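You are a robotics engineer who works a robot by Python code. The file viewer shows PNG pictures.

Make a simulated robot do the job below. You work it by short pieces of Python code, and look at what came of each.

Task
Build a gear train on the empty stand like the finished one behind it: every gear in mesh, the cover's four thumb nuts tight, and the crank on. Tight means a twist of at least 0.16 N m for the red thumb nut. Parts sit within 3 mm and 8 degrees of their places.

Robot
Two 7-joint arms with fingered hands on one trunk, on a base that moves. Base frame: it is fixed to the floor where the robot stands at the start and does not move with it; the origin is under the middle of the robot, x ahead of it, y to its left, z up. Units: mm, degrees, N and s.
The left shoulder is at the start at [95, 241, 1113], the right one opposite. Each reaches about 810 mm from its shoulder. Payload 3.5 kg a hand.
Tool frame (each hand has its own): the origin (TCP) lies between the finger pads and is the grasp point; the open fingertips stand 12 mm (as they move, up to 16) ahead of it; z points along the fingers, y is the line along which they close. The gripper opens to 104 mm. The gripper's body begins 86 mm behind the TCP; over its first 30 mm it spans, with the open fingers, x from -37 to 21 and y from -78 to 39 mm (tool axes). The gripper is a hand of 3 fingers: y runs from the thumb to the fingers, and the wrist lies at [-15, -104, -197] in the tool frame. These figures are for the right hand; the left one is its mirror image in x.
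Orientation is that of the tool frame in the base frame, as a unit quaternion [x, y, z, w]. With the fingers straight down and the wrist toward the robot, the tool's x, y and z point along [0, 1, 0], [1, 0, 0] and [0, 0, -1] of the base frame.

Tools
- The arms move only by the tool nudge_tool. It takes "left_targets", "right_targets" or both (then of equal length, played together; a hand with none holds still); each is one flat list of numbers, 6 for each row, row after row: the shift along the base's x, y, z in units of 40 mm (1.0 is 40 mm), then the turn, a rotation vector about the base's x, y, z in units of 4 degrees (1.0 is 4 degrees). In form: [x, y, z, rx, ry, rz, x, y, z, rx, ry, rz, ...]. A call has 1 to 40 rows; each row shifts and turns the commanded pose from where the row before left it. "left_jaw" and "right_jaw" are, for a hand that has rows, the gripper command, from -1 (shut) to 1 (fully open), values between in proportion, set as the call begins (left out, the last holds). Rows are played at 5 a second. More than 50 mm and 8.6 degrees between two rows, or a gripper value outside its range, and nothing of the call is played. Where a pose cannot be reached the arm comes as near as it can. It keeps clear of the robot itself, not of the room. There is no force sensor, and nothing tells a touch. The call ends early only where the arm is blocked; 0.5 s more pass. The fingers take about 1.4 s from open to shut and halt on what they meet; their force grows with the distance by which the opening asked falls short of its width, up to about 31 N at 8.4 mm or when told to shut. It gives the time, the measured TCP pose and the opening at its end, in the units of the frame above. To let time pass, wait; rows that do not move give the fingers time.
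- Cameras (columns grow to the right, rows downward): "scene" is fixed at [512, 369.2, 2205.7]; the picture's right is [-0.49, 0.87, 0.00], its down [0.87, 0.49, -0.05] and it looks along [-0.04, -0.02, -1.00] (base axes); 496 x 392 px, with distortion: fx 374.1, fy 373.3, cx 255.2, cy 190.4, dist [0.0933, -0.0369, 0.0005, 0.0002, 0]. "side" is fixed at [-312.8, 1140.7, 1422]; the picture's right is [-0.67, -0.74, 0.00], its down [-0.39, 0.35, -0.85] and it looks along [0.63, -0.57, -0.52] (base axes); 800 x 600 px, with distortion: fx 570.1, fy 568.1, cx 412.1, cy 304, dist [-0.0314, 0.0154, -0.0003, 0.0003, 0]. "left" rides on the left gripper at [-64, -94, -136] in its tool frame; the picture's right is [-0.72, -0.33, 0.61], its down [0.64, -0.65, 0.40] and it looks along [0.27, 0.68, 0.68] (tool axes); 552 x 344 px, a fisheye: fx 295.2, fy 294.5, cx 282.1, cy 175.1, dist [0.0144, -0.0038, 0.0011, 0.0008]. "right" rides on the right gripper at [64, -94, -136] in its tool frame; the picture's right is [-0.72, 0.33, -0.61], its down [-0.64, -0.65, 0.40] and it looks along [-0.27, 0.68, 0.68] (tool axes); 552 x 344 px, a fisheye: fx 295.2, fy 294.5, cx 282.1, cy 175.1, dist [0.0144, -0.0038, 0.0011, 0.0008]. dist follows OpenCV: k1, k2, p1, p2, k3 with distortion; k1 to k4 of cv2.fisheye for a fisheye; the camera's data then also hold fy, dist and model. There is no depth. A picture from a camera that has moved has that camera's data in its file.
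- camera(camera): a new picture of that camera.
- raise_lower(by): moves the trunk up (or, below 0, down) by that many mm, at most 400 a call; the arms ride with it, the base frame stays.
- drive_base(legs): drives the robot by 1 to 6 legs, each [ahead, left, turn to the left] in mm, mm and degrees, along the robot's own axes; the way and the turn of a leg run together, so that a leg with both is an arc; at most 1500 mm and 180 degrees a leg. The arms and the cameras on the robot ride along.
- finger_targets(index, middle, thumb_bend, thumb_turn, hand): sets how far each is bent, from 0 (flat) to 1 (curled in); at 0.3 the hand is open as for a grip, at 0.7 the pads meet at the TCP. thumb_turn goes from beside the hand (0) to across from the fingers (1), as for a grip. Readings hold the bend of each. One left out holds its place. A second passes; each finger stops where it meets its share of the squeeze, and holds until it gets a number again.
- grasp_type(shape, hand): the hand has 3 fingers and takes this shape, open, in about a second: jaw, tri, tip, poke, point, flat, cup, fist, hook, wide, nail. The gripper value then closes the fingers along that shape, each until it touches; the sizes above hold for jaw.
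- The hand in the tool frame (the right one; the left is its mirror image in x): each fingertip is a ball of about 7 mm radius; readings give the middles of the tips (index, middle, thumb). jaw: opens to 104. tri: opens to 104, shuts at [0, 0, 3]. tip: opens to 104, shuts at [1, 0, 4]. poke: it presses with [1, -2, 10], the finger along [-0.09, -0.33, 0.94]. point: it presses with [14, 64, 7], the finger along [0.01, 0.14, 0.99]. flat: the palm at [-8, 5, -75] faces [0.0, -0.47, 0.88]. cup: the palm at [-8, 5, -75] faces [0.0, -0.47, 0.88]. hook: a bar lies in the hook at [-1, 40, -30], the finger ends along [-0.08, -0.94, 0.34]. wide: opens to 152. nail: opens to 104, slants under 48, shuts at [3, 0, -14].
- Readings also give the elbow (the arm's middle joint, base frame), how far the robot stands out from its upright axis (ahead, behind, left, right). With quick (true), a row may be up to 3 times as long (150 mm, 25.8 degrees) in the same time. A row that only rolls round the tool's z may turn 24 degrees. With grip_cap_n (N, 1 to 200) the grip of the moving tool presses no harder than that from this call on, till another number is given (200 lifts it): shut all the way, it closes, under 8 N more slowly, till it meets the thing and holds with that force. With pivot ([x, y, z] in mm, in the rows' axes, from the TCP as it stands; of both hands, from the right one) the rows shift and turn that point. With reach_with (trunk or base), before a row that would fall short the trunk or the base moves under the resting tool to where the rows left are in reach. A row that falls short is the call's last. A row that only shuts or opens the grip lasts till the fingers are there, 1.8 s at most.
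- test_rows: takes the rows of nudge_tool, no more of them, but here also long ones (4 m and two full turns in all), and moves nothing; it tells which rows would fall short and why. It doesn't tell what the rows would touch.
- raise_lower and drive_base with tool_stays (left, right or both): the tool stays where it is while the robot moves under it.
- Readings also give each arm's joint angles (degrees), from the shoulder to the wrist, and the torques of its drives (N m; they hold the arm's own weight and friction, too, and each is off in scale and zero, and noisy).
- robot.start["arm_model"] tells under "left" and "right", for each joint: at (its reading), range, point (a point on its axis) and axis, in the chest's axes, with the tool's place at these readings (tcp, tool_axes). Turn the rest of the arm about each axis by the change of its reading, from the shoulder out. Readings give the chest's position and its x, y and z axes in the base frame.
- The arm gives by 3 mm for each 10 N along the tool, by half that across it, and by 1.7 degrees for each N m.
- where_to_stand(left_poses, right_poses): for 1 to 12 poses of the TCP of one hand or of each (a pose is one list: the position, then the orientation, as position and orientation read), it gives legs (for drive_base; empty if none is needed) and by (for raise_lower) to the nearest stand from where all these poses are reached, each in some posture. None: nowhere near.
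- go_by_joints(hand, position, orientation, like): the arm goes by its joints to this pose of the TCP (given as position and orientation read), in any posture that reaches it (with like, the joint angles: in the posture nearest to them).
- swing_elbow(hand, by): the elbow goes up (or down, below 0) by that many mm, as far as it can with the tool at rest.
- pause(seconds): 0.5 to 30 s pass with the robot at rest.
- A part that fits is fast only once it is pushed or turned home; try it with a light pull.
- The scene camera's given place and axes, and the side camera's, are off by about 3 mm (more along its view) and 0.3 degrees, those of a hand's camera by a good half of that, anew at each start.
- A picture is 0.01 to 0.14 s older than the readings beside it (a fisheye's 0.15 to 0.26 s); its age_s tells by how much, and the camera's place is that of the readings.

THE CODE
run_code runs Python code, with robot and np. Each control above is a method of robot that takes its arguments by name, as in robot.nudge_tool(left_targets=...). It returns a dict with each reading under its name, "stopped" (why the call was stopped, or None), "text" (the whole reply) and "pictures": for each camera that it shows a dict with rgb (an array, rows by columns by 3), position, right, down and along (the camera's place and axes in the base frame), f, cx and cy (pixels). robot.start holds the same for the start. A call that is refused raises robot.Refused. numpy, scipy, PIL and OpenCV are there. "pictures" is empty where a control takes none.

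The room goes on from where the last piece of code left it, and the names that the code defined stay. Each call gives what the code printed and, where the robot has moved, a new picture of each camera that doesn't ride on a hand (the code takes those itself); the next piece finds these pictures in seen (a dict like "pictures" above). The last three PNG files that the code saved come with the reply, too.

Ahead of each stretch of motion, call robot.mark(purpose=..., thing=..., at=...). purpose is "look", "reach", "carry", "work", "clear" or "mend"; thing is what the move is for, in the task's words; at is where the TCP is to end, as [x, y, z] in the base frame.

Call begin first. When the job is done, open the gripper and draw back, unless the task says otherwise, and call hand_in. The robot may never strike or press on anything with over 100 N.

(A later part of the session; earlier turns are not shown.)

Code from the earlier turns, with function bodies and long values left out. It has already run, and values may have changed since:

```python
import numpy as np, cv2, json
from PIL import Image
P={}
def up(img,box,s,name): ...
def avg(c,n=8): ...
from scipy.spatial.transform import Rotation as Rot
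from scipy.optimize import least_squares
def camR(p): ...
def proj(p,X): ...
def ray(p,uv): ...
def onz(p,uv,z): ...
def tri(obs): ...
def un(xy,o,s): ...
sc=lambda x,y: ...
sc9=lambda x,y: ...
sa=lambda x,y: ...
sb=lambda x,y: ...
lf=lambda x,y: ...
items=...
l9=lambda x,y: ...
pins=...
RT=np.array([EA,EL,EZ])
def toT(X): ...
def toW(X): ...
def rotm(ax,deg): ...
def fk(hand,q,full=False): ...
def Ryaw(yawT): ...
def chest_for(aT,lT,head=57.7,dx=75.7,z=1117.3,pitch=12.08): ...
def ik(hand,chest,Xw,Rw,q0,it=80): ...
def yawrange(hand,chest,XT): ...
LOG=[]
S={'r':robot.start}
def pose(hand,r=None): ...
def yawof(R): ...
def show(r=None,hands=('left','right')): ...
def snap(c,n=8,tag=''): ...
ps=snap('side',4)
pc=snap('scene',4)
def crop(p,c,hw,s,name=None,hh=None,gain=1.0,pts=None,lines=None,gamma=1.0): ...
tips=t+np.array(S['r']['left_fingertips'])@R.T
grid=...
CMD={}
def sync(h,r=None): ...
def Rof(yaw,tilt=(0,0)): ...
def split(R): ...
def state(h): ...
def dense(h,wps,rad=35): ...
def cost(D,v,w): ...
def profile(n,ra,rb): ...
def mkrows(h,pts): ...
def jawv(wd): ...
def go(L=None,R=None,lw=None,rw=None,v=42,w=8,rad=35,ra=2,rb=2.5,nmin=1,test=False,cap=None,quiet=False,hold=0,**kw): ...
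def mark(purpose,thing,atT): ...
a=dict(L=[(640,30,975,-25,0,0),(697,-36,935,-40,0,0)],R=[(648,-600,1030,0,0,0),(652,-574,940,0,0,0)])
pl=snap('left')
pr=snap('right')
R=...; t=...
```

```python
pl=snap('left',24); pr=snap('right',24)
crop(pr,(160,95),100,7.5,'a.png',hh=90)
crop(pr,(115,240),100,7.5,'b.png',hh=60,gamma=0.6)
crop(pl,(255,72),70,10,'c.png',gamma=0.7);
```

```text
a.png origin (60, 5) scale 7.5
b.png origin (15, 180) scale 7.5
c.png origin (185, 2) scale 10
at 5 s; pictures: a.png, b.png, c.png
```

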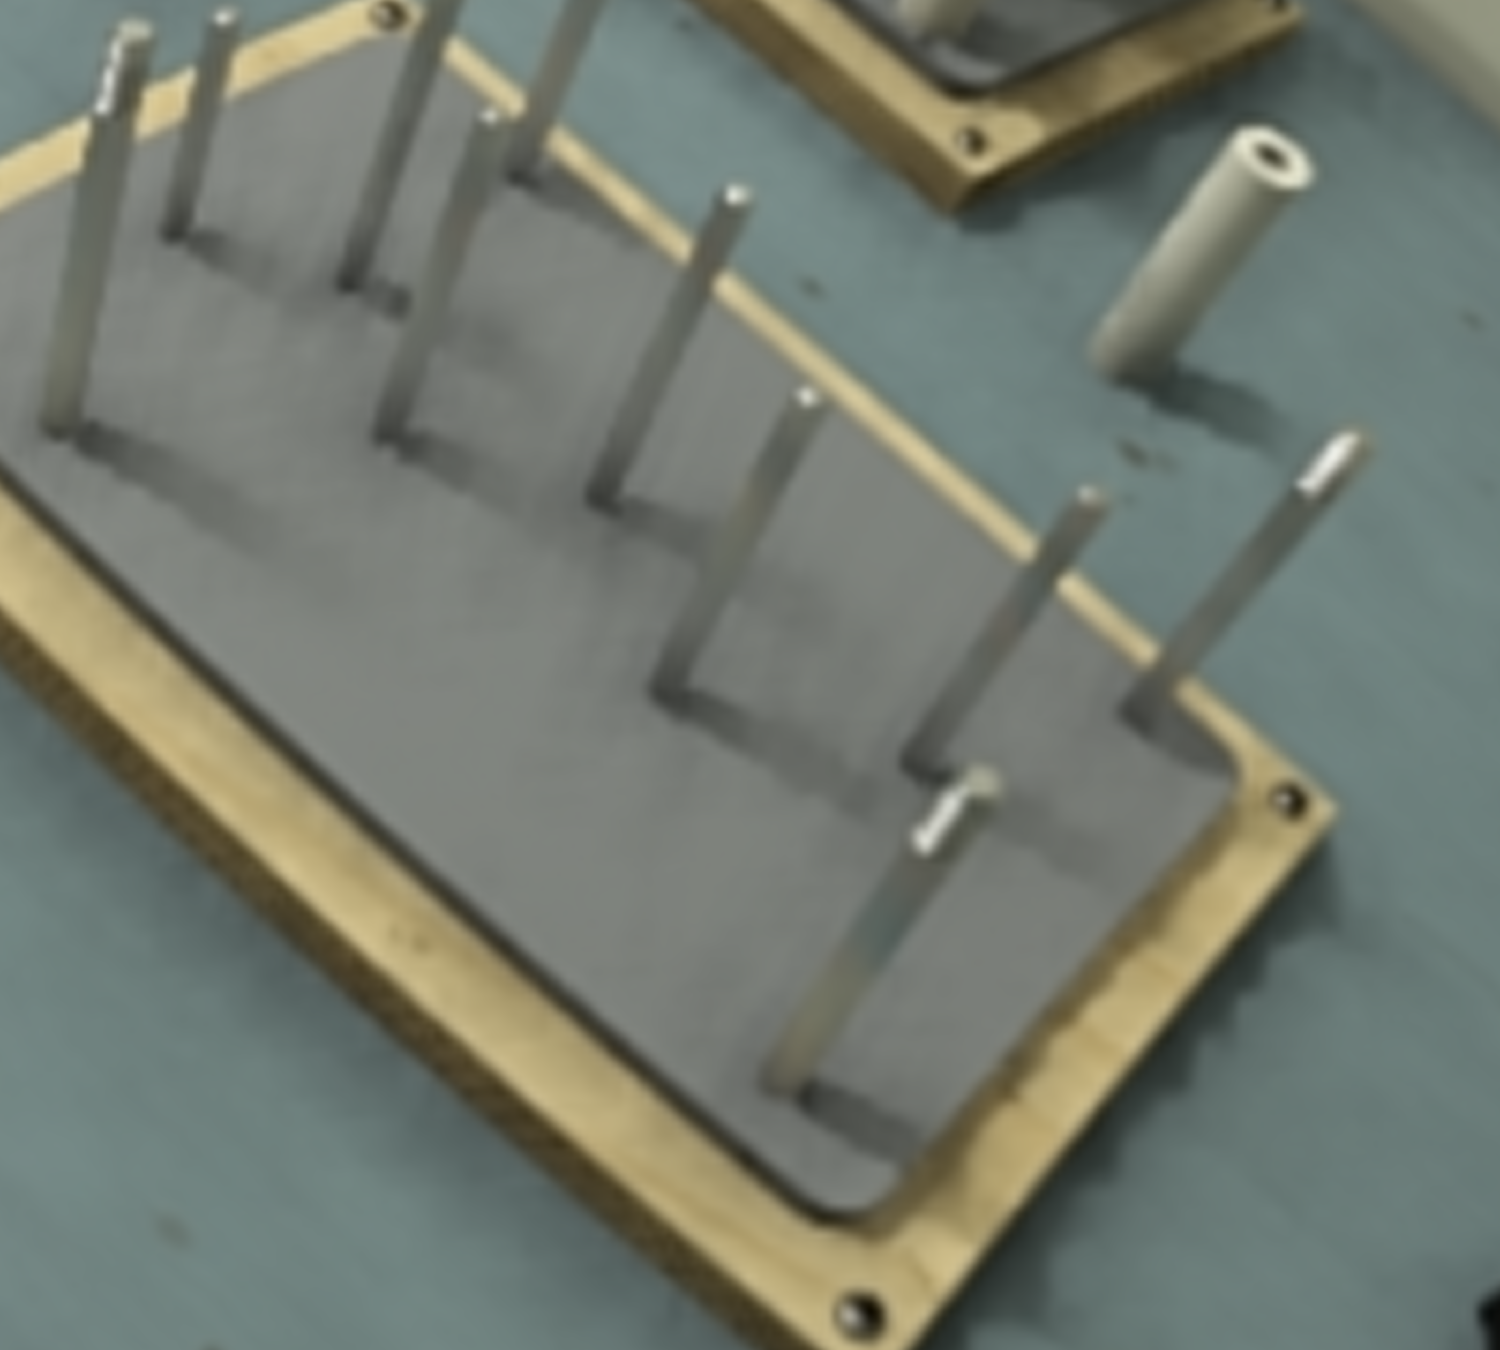

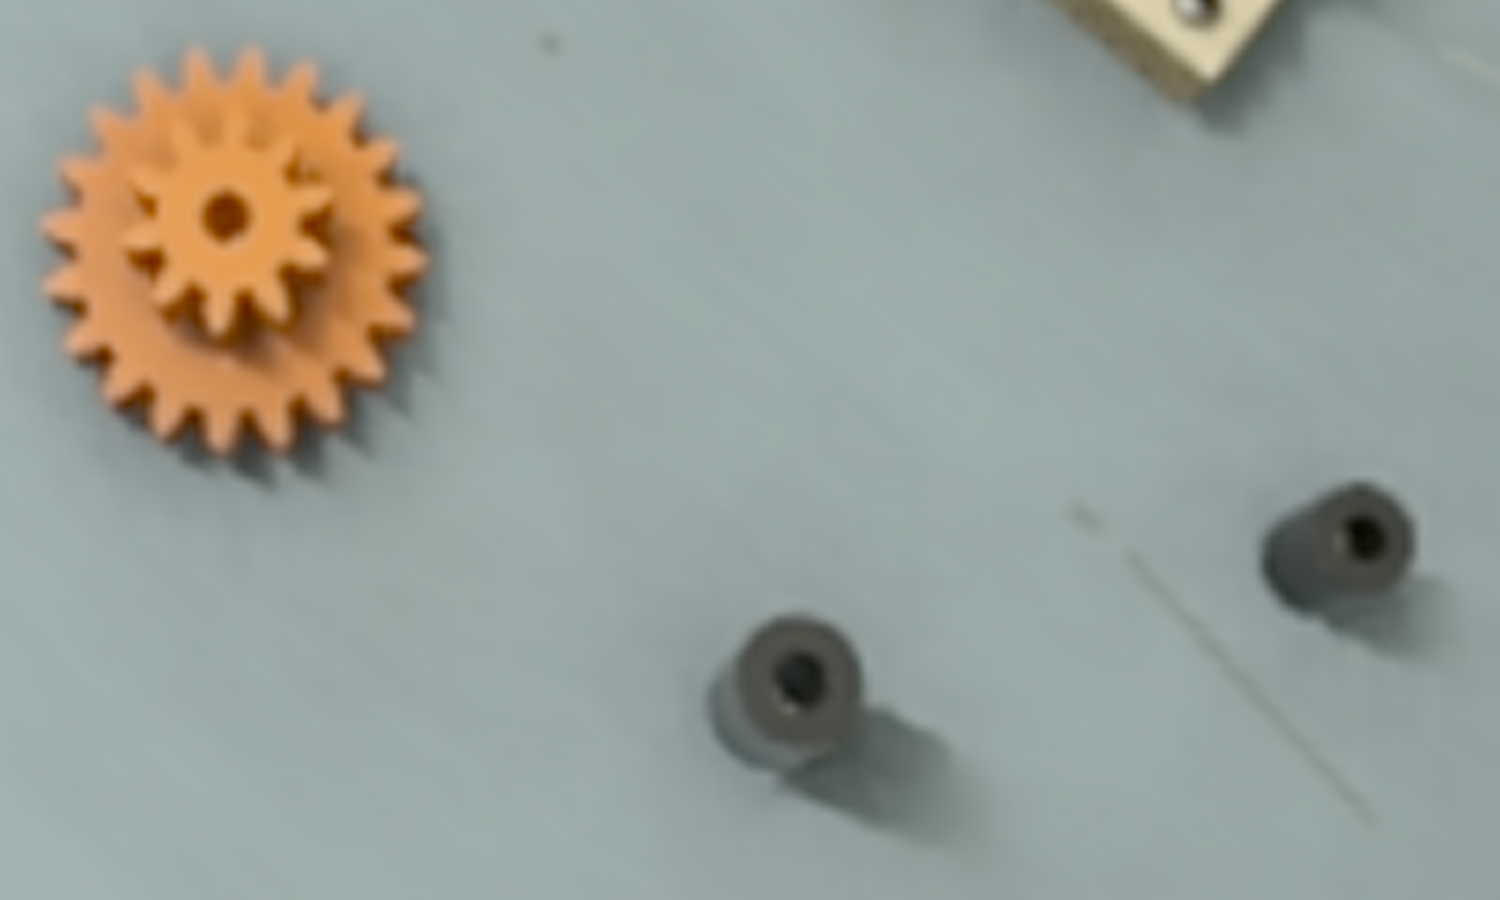

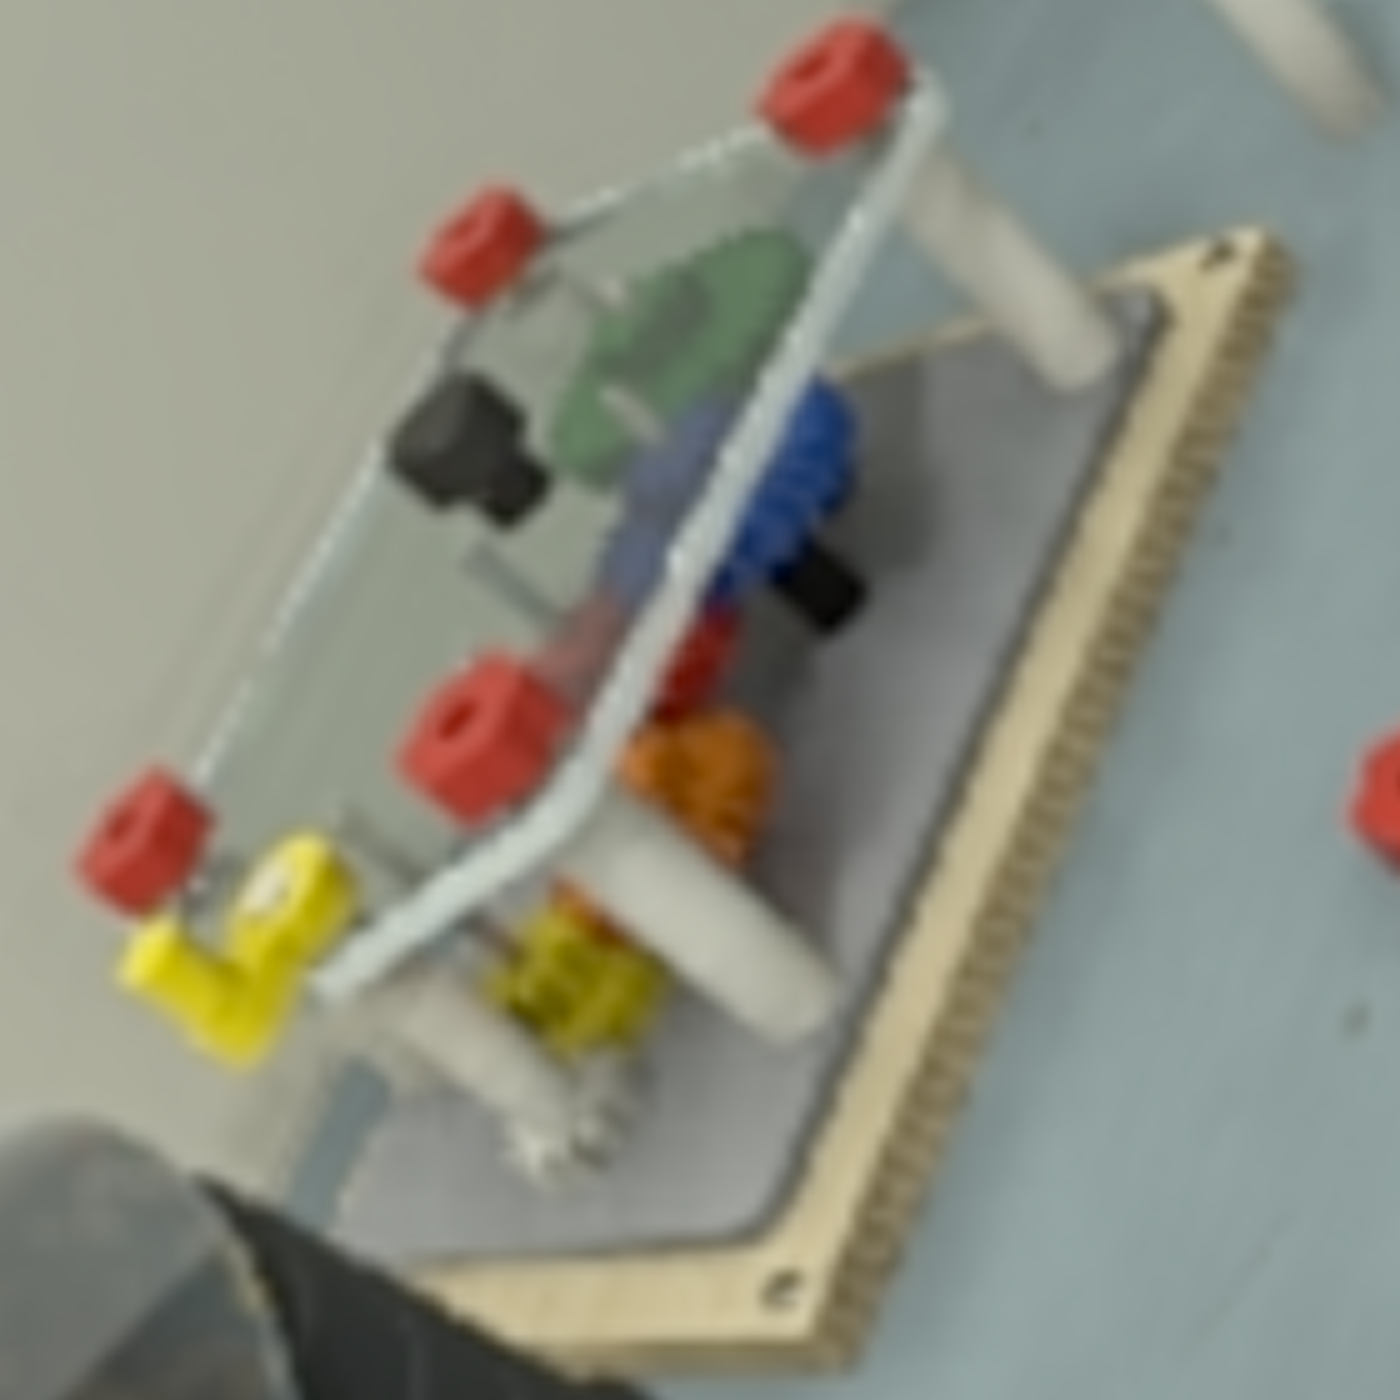

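```python
from scipy.sparse import lil_matrix
def mkview(p):
    # camera in table axes
    v={k:p[k] for k in ('f','fy','cx','cy','dist','model')}; v['p']=p; v['cam']=p['cam']
    v['C0']=toT(p['position']); v['R0']=camR(p)@RT.T
    if p['cam'] in ('left','right'):
        t,R=pose(p['cam'],p['r']); v['t0']=toT(t); v['Rt0']=RT@R; v['t']=v['t0'].copy(); v['Rt']=v['Rt0'].copy()
    return v
for c in ('left','right','scene','side'): P[c]['cam']=c; P[c]['r']=robot.start
V={'L0':mkview(P['left']),'L1':mkview(LOG[0]),'R1':mkview(LOG[1]),'L2':mkview(LOG[6]),'R2':mkview(LOG[7]),'sc':mkview(P['scene']),'sd':mkview(P['side'])}
HE0={}
def mountmean():
    for h in ('left','right'):
        vs=[mkview(p) for p in LOG+[P[h]] if p['cam']==h]
        HE0[h]=(np.mean([v['Rt0'].T@(v['C0']-v['t0']) for v in vs],0),Rot.from_matrix([v['R0']@v['Rt0'] for v in vs]).mean().as_matrix())
mountmean(); HE={h:HE0[h] for h in HE0}
def rv(x): return cv2.Rodrigues(np.radians(np.array(x,float)))[0]
def setcam(v):
    if v['cam'] in HE:
        c,Rm=HE[v['cam']]; v['C']=v['t']+v['Rt']@c; v['R']=Rm@v['Rt'].T
    elif 'C' not in v: v['C']=v['C0']; v['R']=v['R0']
    v['position']=v['C']; v['right'],v['down'],v['along']=v['R']
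def pj(v,X,C=None,R=None):
    X=np.atleast_2d(X); c=(X-(v['C'] if C is None else C))@(v['R'] if R is None else R).T; d=v['dist']
    if v['model']=='fisheye':
        r=np.maximum(np.hypot(c[:,0],c[:,1]),1e-9); th=np.arctan2(r,c[:,2]); t2=th*th
        k=th*(1+t2*(d[0]+t2*(d[1]+t2*(d[2]+t2*d[3]))))/r; x=c[:,0]*k; y=c[:,1]*k
    else:
        a=c[:,0]/c[:,2]; b=c[:,1]/c[:,2]; r2=a*a+b*b; k=1+d[0]*r2+d[1]*r2**2
        x=a*k+2*d[2]*a*b+d[3]*(r2+2*a*a); y=b*k+d[2]*(r2+2*b*b)+2*d[3]*a*b
    return np.c_[v['f']*x+v['cx'],v['fy']*y+v['cy']]
for v in V.values(): setcam(v)
OBS=[]  # view, landmark, uv, sigma
def add(vn,o,s,d,sig=0.35):
    for k,xy in d.items(): OBS.append((vn,k,un(xy,o,s),sig*(2 if k.endswith('b') else 1)))
add('R2',(60,5),7.5,dict(s1t=(133,35),p0t=(224,17),p2t=(488,117),p3t=(736,193),p4t=(807,396),p5t=(1091,493),s3t=(1355,437),s4t=(980,778),scr2=(388,15),scr3=(1288,800),scr4=(861,1315),slvA=(1271,155),mscr4=(971,140),
 s1b=(60,423),p0b=(177,229),p1b=(352,277),p2b=(391,430),p3b=(604,493),p4b=(669,690),p5b=(921,758),s3b=(1140,710),s4b=(783,1080),s2b=(524,170)))
add('R2',(15,180),7.5,dict(orange=(226,216),sp2=(800,679),sp3=(1362,536)))
add('R2',(0,0),2.5,dict(scr1=(77,117),link2=(684,242)),0.5)
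add('R1',(-3,27),9,dict(s1t=(243,341),p0t=(351,273),p1t=(508,231),p2t=(528,365),p3t=(715,413),p4t=(749,589),p5t=(980,644),s2t=(684,75),s3t=(1233,549),s4t=(821,903),scr1=(42,527),scr2=(553,188),scr3=(1295,859),scr4=(840,1319),nutC=(380,63),slvA=(1302,256),mscr4=(1089,241),
 s1b=(252,612),p0b=(351,432),p1b=(495,465),p2b=(515,600),p3b=(685,640),p4b=(724,806),p5b=(932,855),s2b=(644,343),s3b=(1141,793),s4b=(785,1128)))
add('R1',(0,0),2.5,dict(orange=(21,478),sp2=(122,571),sp3=(247,549),link2=(456,270),mnut4=(311,26)),0.5)
add('L2',(0,0),2.5,dict(nutA=(1320,294),nutB=(796,394),nutC=(819,200),yellow=(901,478),blue=(1066,243),spShort=(1132,556),spTall=(866,659),scr1=(1038,95),scr2=(833,131),gscr=(804,739),link1=(1194,63),red=(384,800),p0b=(945,66),s1b=(1013,32),s2b=(867,62)),0.5)
add('L2',(185,2),10,dict(mscr1=(783,1290),mscr4=(1216,254),mnut1=(458,718),mnut2=(121,828),mnut3=(463,232),mnut4=(810,72)))
add('L1',(0,0),2.5,dict(nutB=(1078,58),yellow=(1119,128),blue=(1303,51),spTall=(1045,201),spShort=(1240,235),gscr=(977,252),crank=(765,652),crankh=(750,607),red=(633,238)),0.5)
add('L0',(0,0),2.5,dict(link1=(883,197)),0.5)
add('L0',(190,0),9,dict(scr1=(1062,915),scr2=(553,1122),scr4=(1100,231),mscr4=(366,951),slvA=(298,691),p1t=(582,650),p0t=(692,766),p0b=(822,878),s1b=(988,732),s2b=(623,898),s4b=(1024,308),p2b=(849,692),p4b=(881,512)))
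nm={id(P['scene']):'sc',id(P['side']):'sd',id(P['left']):'L0'}
have={(o[0],o[1]) for o in OBS}
for k,o in list(items.items())+list(pins.items()):
    for p,uv in o:
        vn=nm[id(p)]
        if (vn,k) in have or (vn=='L0' and k in pins): continue
        if k in('p2t','p4t','p3t','p5t') and vn=='sd': continue
        OBS.append((vn,k,uv,0.5 if k not in pins else 0.8))
LM={}
for k in {o[1] for o in OBS}:
    ob=[(V[o[0]],o[2]) for o in OBS if o[1]==k]
    if len(ob)>1: LM[k]=tri(ob)[0]
def BA(verbose=True,extra=None):
    vn=list(V); ln=sorted(LM); idx={}; n=0
    for k in ['HEleft','HEright']+vn: idx[k]=n; n+=6
    for k in ln: idx['_'+k]=n; n+=3
    x0=np.zeros(n)
    for k in ln: x0[idx['_'+k]:idx['_'+k]+3]=LM[k]
    byv={k:[o for o in OBS if o[0]==k and o[1] in LM] for k in vn}
    LI={k:np.array([idx['_'+o[1]] for o in byv[k]],int) for k in vn}
    UV={k:np.array([o[2] for o in byv[k]]).reshape(-1,2) for k in vn}; SG={k:np.array([o[3] for o in byv[k]]) for k in vn}
    def apply(x):
        for h in ('left','right'):
            d=x[idx['HE'+h]:idx['HE'+h]+6]; HE[h]=(HE0[h][0]+d[:3],rv(d[3:])@HE0[h][1])
        for k in vn:
            v=V[k]; d=x[idx[k]:idx[k]+6]
            if v['cam'] in HE: v['t']=v['t0']+d[:3]; v['Rt']=rv(d[3:])@v['Rt0']
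            else: v['C']=v['C0']+d[:3]; v['R']=rv(d[3:])@v['R0']
            setcam(v)
    def res(x):
        apply(x); out=[x[:12]/np.tile([1.5]*3+[0.2]*3,2)]
        for k in vn:
            v=V[k]; d=x[idx[k]:idx[k]+6]
            out.append(d/(np.array([0.45]*3+[0.12]*3) if v['cam'] in HE else np.array([4.]*3+[0.3]*3)))
            if len(LI[k]):
                e=((pj(v,x[LI[k][:,None]+np.arange(3)])-UV[k])/SG[k][:,None]).ravel(); out.append(e/(1+(e/2.5)**2)**0.25)
        L=lambda k:x[idx['_'+k]:idx['_'+k]+3]
        pp=[k[:-1] for k in ln if k[0] in 'ps' and k[1].isdigit() and k[-1]=='t' and k[:-1]+'b' in LM]
        out.append(np.concatenate([(L(k+'t')-L(k+'b'))[:2]/0.05 for k in pp]))
        for grp in SAMEZ:
            z=np.array([L(k)[2] for k in grp if k in LM]); out.append((z-z.mean())/0.05)
        return np.concatenate(out)
    r=least_squares(res,x0,method='lm',x_scale=1.0); apply(r.x)
    cov=np.linalg.inv(r.jac.T@r.jac); sd=np.sqrt(np.diag(cov))
    for k in ln: LM[k]=r.x[idx['_'+k]:idx['_'+k]+3].copy()
    if verbose:
        with np.printoptions(precision=2):
            for k in ['HEleft','HEright']+vn:
                print(k,r.x[idx[k]:idx[k]+6],'+-',sd[idx[k]:idx[k]+6],'rms %.2f'%np.sqrt(np.mean((pj(V[k],[LM[o[1]] for o in byv[k]])-UV[k])**2)) if k in V and len(byv[k]) else '')
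        for k in ln: print(k,LM[k],'+-',sd[idx['_'+k]:idx['_'+k]+3],[(o[0],np.round(pj(V[o[0]],LM[k])[0]-o[2],1).tolist()) for o in OBS if o[1]==k and np.abs(pj(V[o[0]],LM[k])[0]-o[2]).max()>0.9])
SAMEZ=[['p%db'%i for i in range(6)]+['s%db'%i for i in range(1,5)],['p%dt'%i for i in range(1,6)],['s%dt'%i for i in range(1,5)],['scr1','scr2','scr3','scr4','mscr1','mscr2','mscr4'],['nutA','nutB','nutC','nutD'],['slvA','slvB','slvC','slvD'],['yellow','blue','orange','red','green'],['mnut1','mnut2','mnut3','mnut4']]
BA()
```

```text
HEleft [-1.9  -2.6   0.12  0.04 -0.19  0.02] +- [0.9  0.85 1.16 0.11 0.11 0.1 ] 
HEright [ 0.34 -0.52 -0.38  0.43  0.28  0.19] +- [1.21 1.09 1.17 0.13 0.12 0.12] 
L0 [ 0.15  0.1   0.41 -0.05 -0.    0.12] +- [0.4  0.4  0.41 0.09 0.1  0.09] rms 0.43
L1 [-0.   -0.49  0.02 -0.03 -0.03 -0.3 ] +- [0.42 0.42 0.42 0.1  0.1  0.1 ] rms 0.55
R1 [-1.01 -0.91 -0.31 -0.12  0.23 -0.12] +- [0.4  0.39 0.42 0.09 0.1  0.09] rms 0.37
L2 [-0.09  0.26 -0.43  0.09  0.04  0.17] +- [0.37 0.36 0.39 0.09 0.09 0.08] rms 0.27
R2 [ 0.95  0.96  0.35  0.08 -0.04  0.11] +- [0.39 0.37 0.41 0.09 0.1  0.09] rms 0.37
sc [ 2.45  1.19 -3.3   0.01 -0.24  0.44] +- [3.32 3.19 2.48 0.14 0.13 0.11] rms 0.31
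sd [-2.3   5.93  0.82 -0.07 -0.07  0.  ] +- [2.31 2.36 2.25 0.08 0.11 0.11] rms 0.27
blue [ 668.  -206.1  835.2] +- [1.  1.1 1.4] []
crank [622.6 208.7 826.2] +- [1.1 1.2 1.6] []
crankh [639.3 198.6 841. ] +- [1.1 1.2 1.6] []
green [865.3 397.2 835.2] +- [1.6 1.7 1.4] []
gscr [722.    4.7 830.4] +- [1.8 0.9 2.5] []
knob [950.8 -10.9 844. ] +- [1.5 2.  2. ] []
link1 [ 615.6 -316.5  829.4] +- [1.4 3.7 3.4] []
link2 [ 902.8 -538.4  830.1] +- [3.3 1.5 2.9] []
mknob [ 948.2 -277.   917.8] +- [1.6 2.1 1.9] []
mnut1 [ 907.6 -215.5  909.9] +- [1.4 1.2 1.4] []
mnut2 [ 998.8 -213.6  909.9] +- [1.6 1.4 1.4] []
mnut3 [1001.1 -349.5  909.9] +- [1.6 1.6 1.4] []
mnut4 [ 909.1 -349.9  909.9] +- [1.4 1.3 1.4] []
mscr1 [ 891.5 -168.6  832.2] +- [1.4 1.2 1.4] []
mscr2 [1013.8 -166.5  832.2] +- [1.6 1.9 1.4] []
mscr4 [ 894.9 -377.9  832.2] +- [1.4 1.3 1.4] []
nutA [ 566.7 -187.5  831.6] +- [0.9 1.  1.4] []
nutB [ 780.5 -133.   831.6] +- [1.2 1.  1.4] []
nutC [ 807.8 -247.   831.6] +- [1.2 1.2 1.4] []
nutD [887.1 304.3 831.6] +- [1.5 1.7 1.4] []
orange [ 597.5 -444.1  835.2] +- [1.1 1.1 1.4] [('L0', [-0.7, -1.6])]
p0b [ 746.3 -327.   838.3] +- [1.1 1.1 1.4] []
p0t [ 746.3 -327.   876.9] +- [1.1 1.1 1.3] []
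p1b [ 761.8 -350.8  838.3] +- [1.1 1.2 1.4] []
p1t [ 761.8 -350.8  895.8] +- [1.1 1.2 1.3] []
p2b [ 746.  -376.9  838.3] +- [1.1 1.1 1.4] []
p2t [ 746.  -376.9  895.8] +- [1.1 1.1 1.3] []
p3b [ 764.4 -404.   838.3] +- [1.2 1.2 1.4] []
p3t [ 764.4 -404.   895.8] +- [1.2 1.2 1.3] []
p4b [ 746.  -433.9  838.3] +- [1.2 1.2 1.4] [('R2', [-0.9, -0.6])]
p4t [ 746.  -433.8  895.8] +- [1.2 1.2 1.3] []
p5b [ 766.8 -465.   838.3] +- [1.2 1.2 1.4] [('R2', [-1.0, -0.2])]
p5t [ 766.8 -465.   895.8] +- [1.2 1.2 1.3] []
red [973.3 157.2 835.2] +- [1.5 1.5 1.4] [('L1', [0.2, -2.2])]
s1b [ 710.  -347.8  838.3] +- [1.1 1.1 1.4] []
s1t [ 710.1 -347.8  903. ] +- [1.1 1.1 1.3] [('sd', [-0.3, -1.1])]
s2b [ 801.5 -346.6  838.3] +- [1.2 1.2 1.4] [('R2', [-1.0, 0.2])]
s2t [ 801.5 -346.6  903. ] +- [1.2 1.2 1.3] []
s3b [ 804.1 -482.   838.3] +- [1.3 1.2 1.4] []
s3t [ 804.1 -482.   903. ] +- [1.3 1.2 1.3] [('R1', [-0.3, 1.5]), ('sc', [-0.0, 1.5]), ('sd', [-0.5, -1.2])]
s4b [ 712.9 -483.8  838.3] +- [1.2 1.2 1.4] [('R2', [0.0, -1.1])]
s4t [ 712.9 -483.8  903. ] +- [1.1 1.2 1.3] [('sc', [-0.9, 1.0])]
scr1 [ 693.8 -301.3  832.2] +- [1.  1.1 1.4] []
scr2 [ 815.4 -299.2  832.2] +- [1.2 1.2 1.4] []
scr3 [ 818.9 -508.9  832.2] +- [1.4 1.3 1.4] []
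scr4 [ 697.4 -511.1  832.2] +- [1.2 1.2 1.4] []
shaft_b [ 586.  -806.2  825.2] +- [2.4 4.  3.7] []
shaft_t [ 586.2 -808.4  887.8] +- [2.4 3.8 3.5] []
slvA [ 890.8 -428.5  874.4] +- [1.4 1.3 1.4] []
slvB [551.4 235.  874.4] +- [1.3 1.6 1.4] []
slvC [937.  305.3 874.4] +- [1.6 1.7 1.4] []
slvD [977.7 294.8 874.4] +- [1.6 1.7 1.4] []
sp2 [ 598.6 -520.7  845.3] +- [1.1 1.2 1.9] []
sp3 [ 652.7 -563.7  837.5] +- [1.3 1.3 1.8] [('R1', [-0.4, 1.2])]
spShort [624.5 -86.9 828.5] +- [1.  1.  1.7] [('L0', [-0.1, 0.9])]
spTall [695.3 -30.5 855.3] +- [1.1 0.9 1.5] []
yellow [714.9 -99.4 835.2] +- [1.  0.9 1.4] []
at 5 s; pictures: none, as the robot has not moved
```

```python
ZT=819.3
def tool2T(h,yaw,xy):
    return RT@Ryaw(yaw)@np.array([xy[0],xy[1],0.])
GC={'right':(-2.5,1.0),'left':(2.7,1.0)}
OFF={'left':V['L2']['t']-CMD['left'][0],'right':V['R2']['t']-CMD['right'][0]}
print(OFF)
tR=np.r_[LM['sp3'][:2],ZT+12+3.5]-tool2T('right',0,GC['right'])-OFF['right']*[1,1,0]
tL=np.r_[LM['spTall'][:2],ZT+22+3.5]-tool2T('left',-40,GC['left'])-OFF['left']*[1,1,0]
print(tR,tL)
mark('reach','black spacers',tR)
go(L=[(*tL[:2],900),tuple(tL)],R=[(*tR[:2],890),tuple(tR)],lw=34,rw=34,v=32,rb=3.5)
pl=snap('left',12); pr=snap('right',12)
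V['L3']=mkview(pl);V['R3']=mkview(pr);setcam(V['L3']);setcam(V['R3'])
def tipsT(v): return v['t']+np.array(v['p']['r'][v['cam']+'_fingertips'])@v['Rt'].T
up(pr['rgb'],(0,0,552,344),2.5,'a.png')
crop(pl,(300,225),60,10,'b.png',gamma=0.6,pts=pj(V['L3'],np.r_[tipsT(V['L3']),[LM['spTall']]]))
crop(pr,(260,225),60,10,'c.png',gamma=0.6,pts=pj(V['R3'],np.r_[tipsT(V['R3']),[LM['sp3']]]));
```

```text
{'left': array([-0.6, -0.5,  1. ]), 'right': array([-0.3,  0.4, -0.7])}
[ 652.  -561.5  834.8] [693.4 -31.4 844.8]
left T [694.3 -31.7 844.5] yaw -40.0 tilt [0.1 0.1] w 33.8 elb [ 411.1  185.7 1159.5] q [-42 109  33 116  91 -28  -1]
right T [ 651.5 -561.8  834.3] yaw 0.1 tilt [-0.1 -0. ] w 33.0 elb [ 444.2 -835.9 1059. ] q [  81   65  -87  139 -144   77 -101]
t 6.7 base T [ 206.9 -336.8] 57.3 chest [ 283.5 -333.3 1116.2] stopped None
  left cmd [693.4 -31.4 844.8 -40.    0.    0. ] err [ 0.9 -0.3 -0.3] tips [[-6.0, 25.0, 4.6], [11.1, 23.8, 3.9], [0.2, -24.9, 3.1]]
  right cmd [ 652.  -561.5  834.8    0.     0.     0. ] err [-0.5 -0.3 -0.5] tips [[6.4, 24.0, 3.7], [-11.2, 24.3, 4.5], [0.2, -25.5, 3.0]]
b.png origin (240, 165) scale 10
c.png origin (200, 165) scale 10
at 7 s; pictures: scene, side, a.png, b.png, c.png
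```

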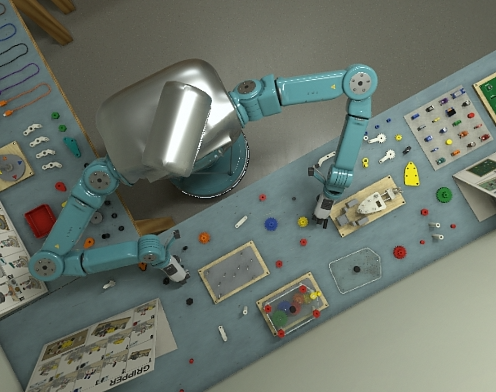

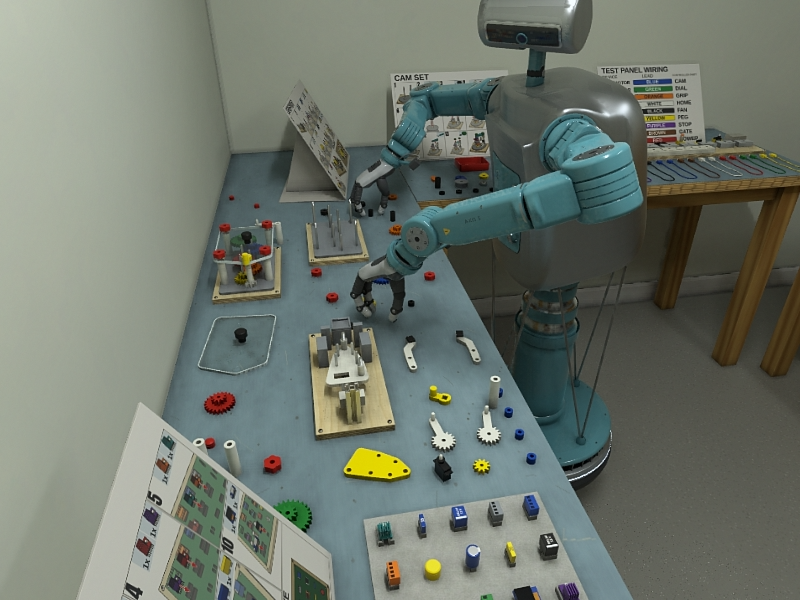

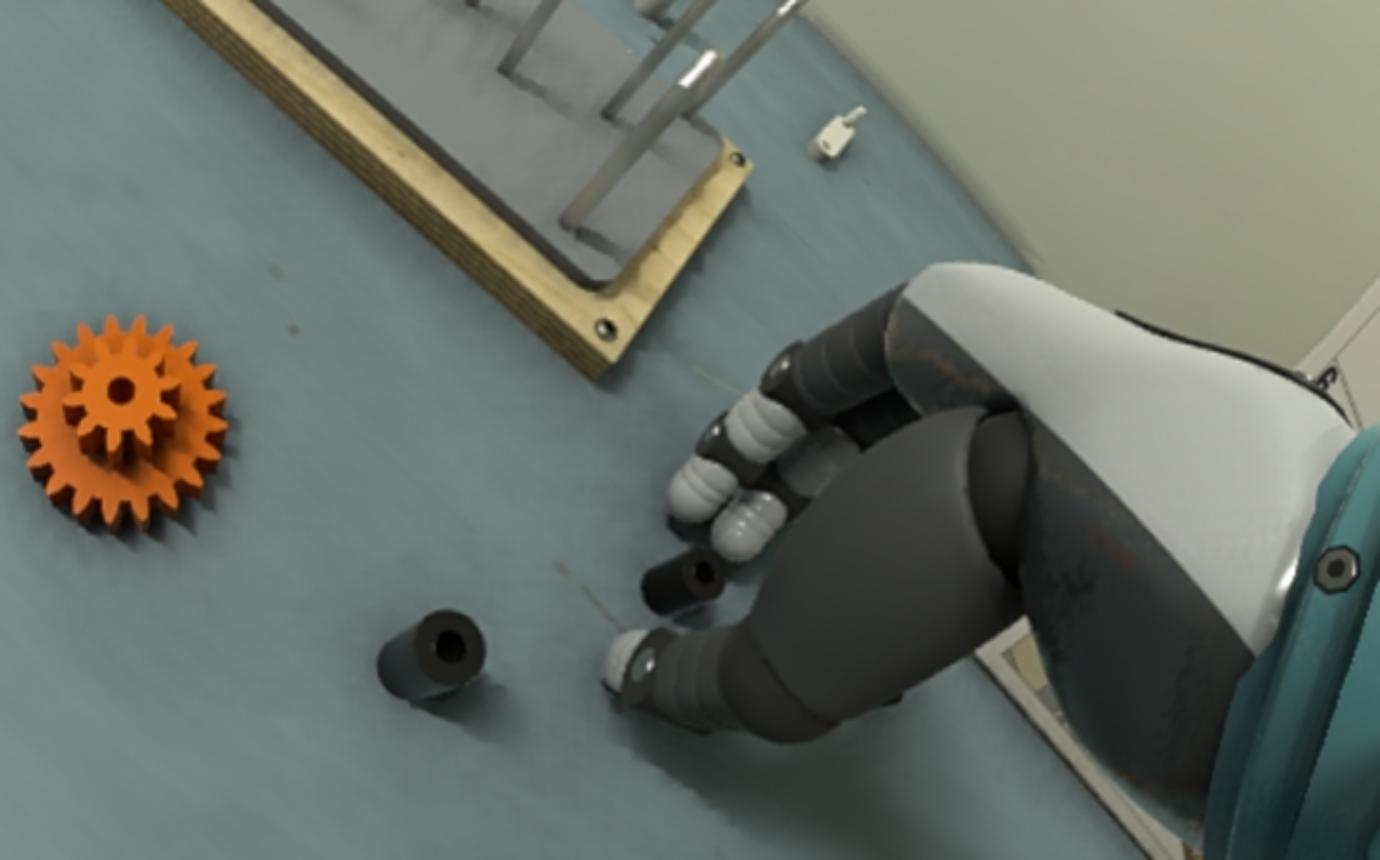

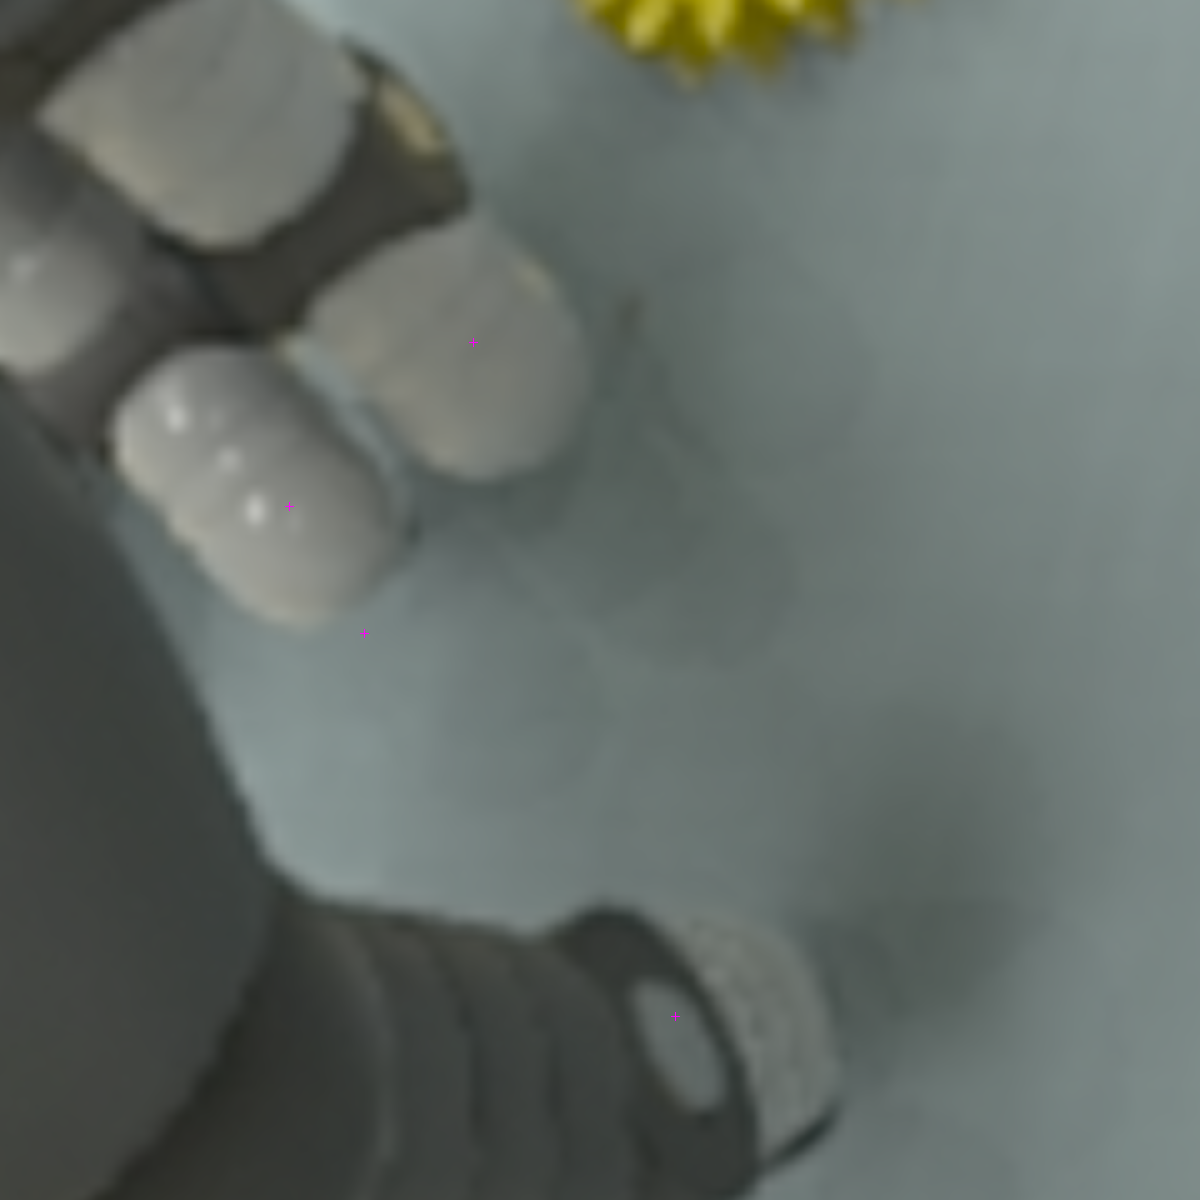

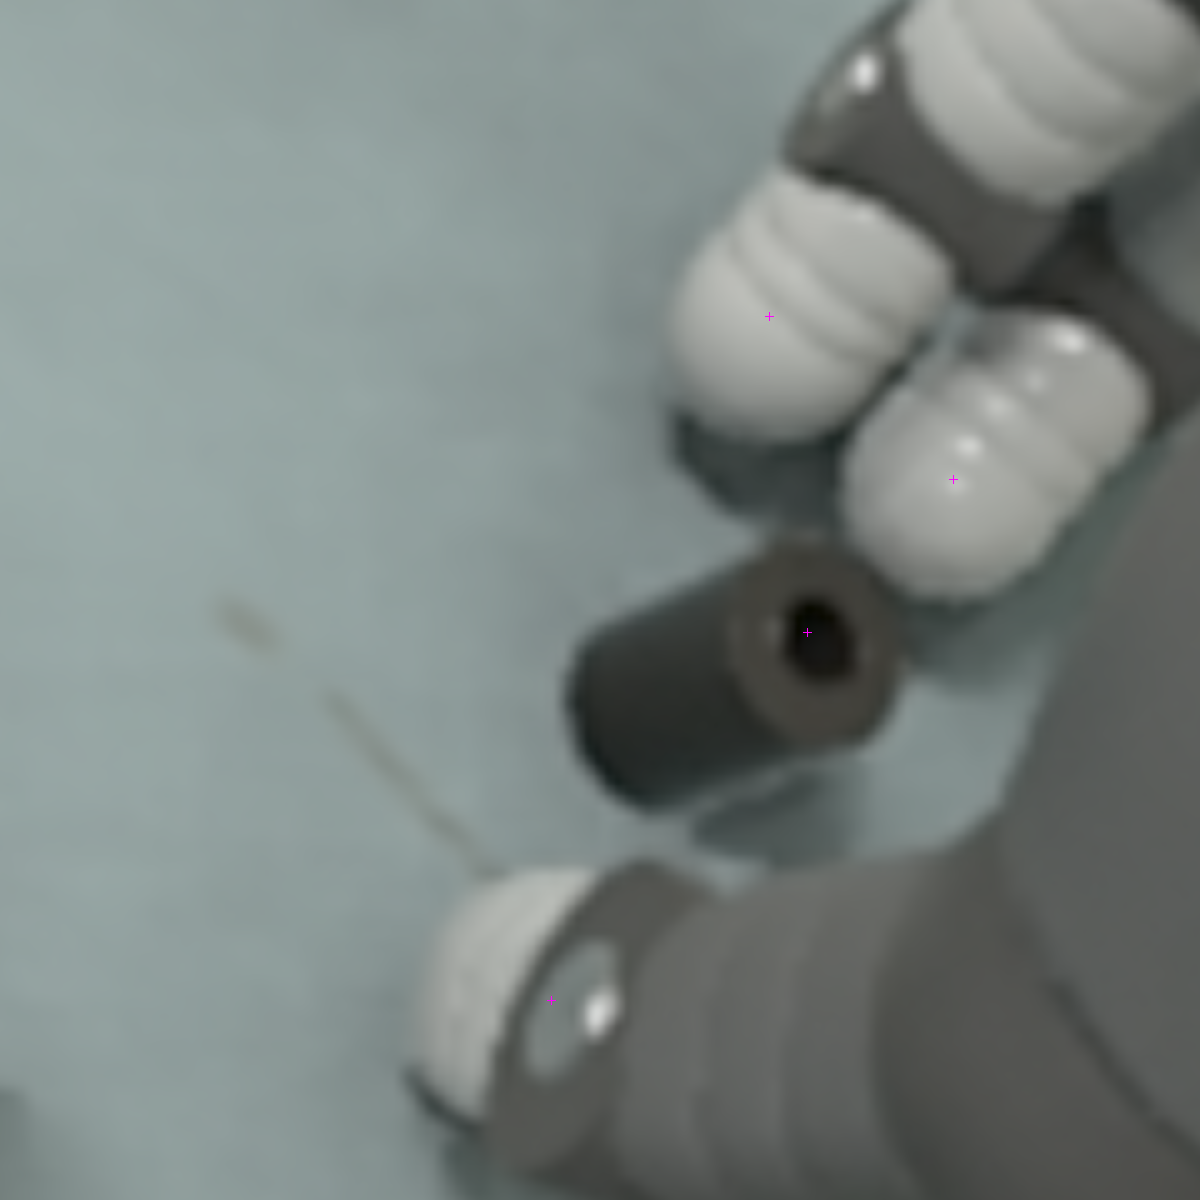

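```python
up(pl['rgb'],(0,0,552,344),2.5,'a.png')
ps=snap('side',4); pc=snap('scene',4)
crop(ps,(385,305),50,12,'b.png',gamma=0.7)
crop(pc,(318,208),35,16,'c.png',gamma=0.7);
print(S['r']['text'])
```

```text
b.png origin (335, 255) scale 12
c.png origin (283, 173) scale 16
time: 6.7
left_position: [397.8, 569.9, 844.5]
left_orientation: [0.59, 0.807, -0.001, -0.001]
left_grip_width: 33.8
left_shape: jaw
left_bend: [0.57, 0.57, 0.57, 1.0]
left_fingertips: [[-6.0, 25.0, 4.6], [11.1, 23.8, 3.9], [0.2, -24.9, 3.1]]
left_joint angles: [-41.5, 109.0, 32.9, 116.3, 91.1, -28.3, -0.7]
left_joint torques: [8.04, 3.08, 5.1, -0.03, -0.17, 0.53, 0.15]
left_elbow: [62.7, 446.7, 1159.5]
right_position: [823.0, 250.5, 834.3]
right_orientation: [0.277, 0.961, 0.0, 0.001]
right_grip_width: 33.0
right_shape: jaw
right_bend: [0.57, 0.57, 0.58, 1.0]
right_fingertips: [[6.4, 24.0, 3.7], [-11.2, 24.3, 4.5], [0.2, -25.5, 3.0]]
right_joint angles: [81.1, 65.3, -86.8, 139.2, -144.2, 77.4, -100.8]
right_joint torques: [7.77, 2.24, 4.76, 1.67, -0.58, -0.16, 0.03]
right_elbow: [943.9, -71.2, 1059.0]
left joints allow a turn about the tool's z of: [0.0, 0.0]
right joints allow a turn about the tool's z of: [300.0, -50.0]
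trunk travel left (down, up): [-211.0, 543.0]
robot x, y, heading: [395.2, -5.1, 57.3]
stands out: [544.0, 240.0, 594.0, 563.0]
chest position: [433.2, 61.5, 1116.2]
chest axes: [[0.5257, 0.8242, -0.2105], [-0.8431, 0.5377, 0.0], [0.1132, 0.1775, 0.9776]]
at 7 s; pictures: a.png, b.png, c.png
```

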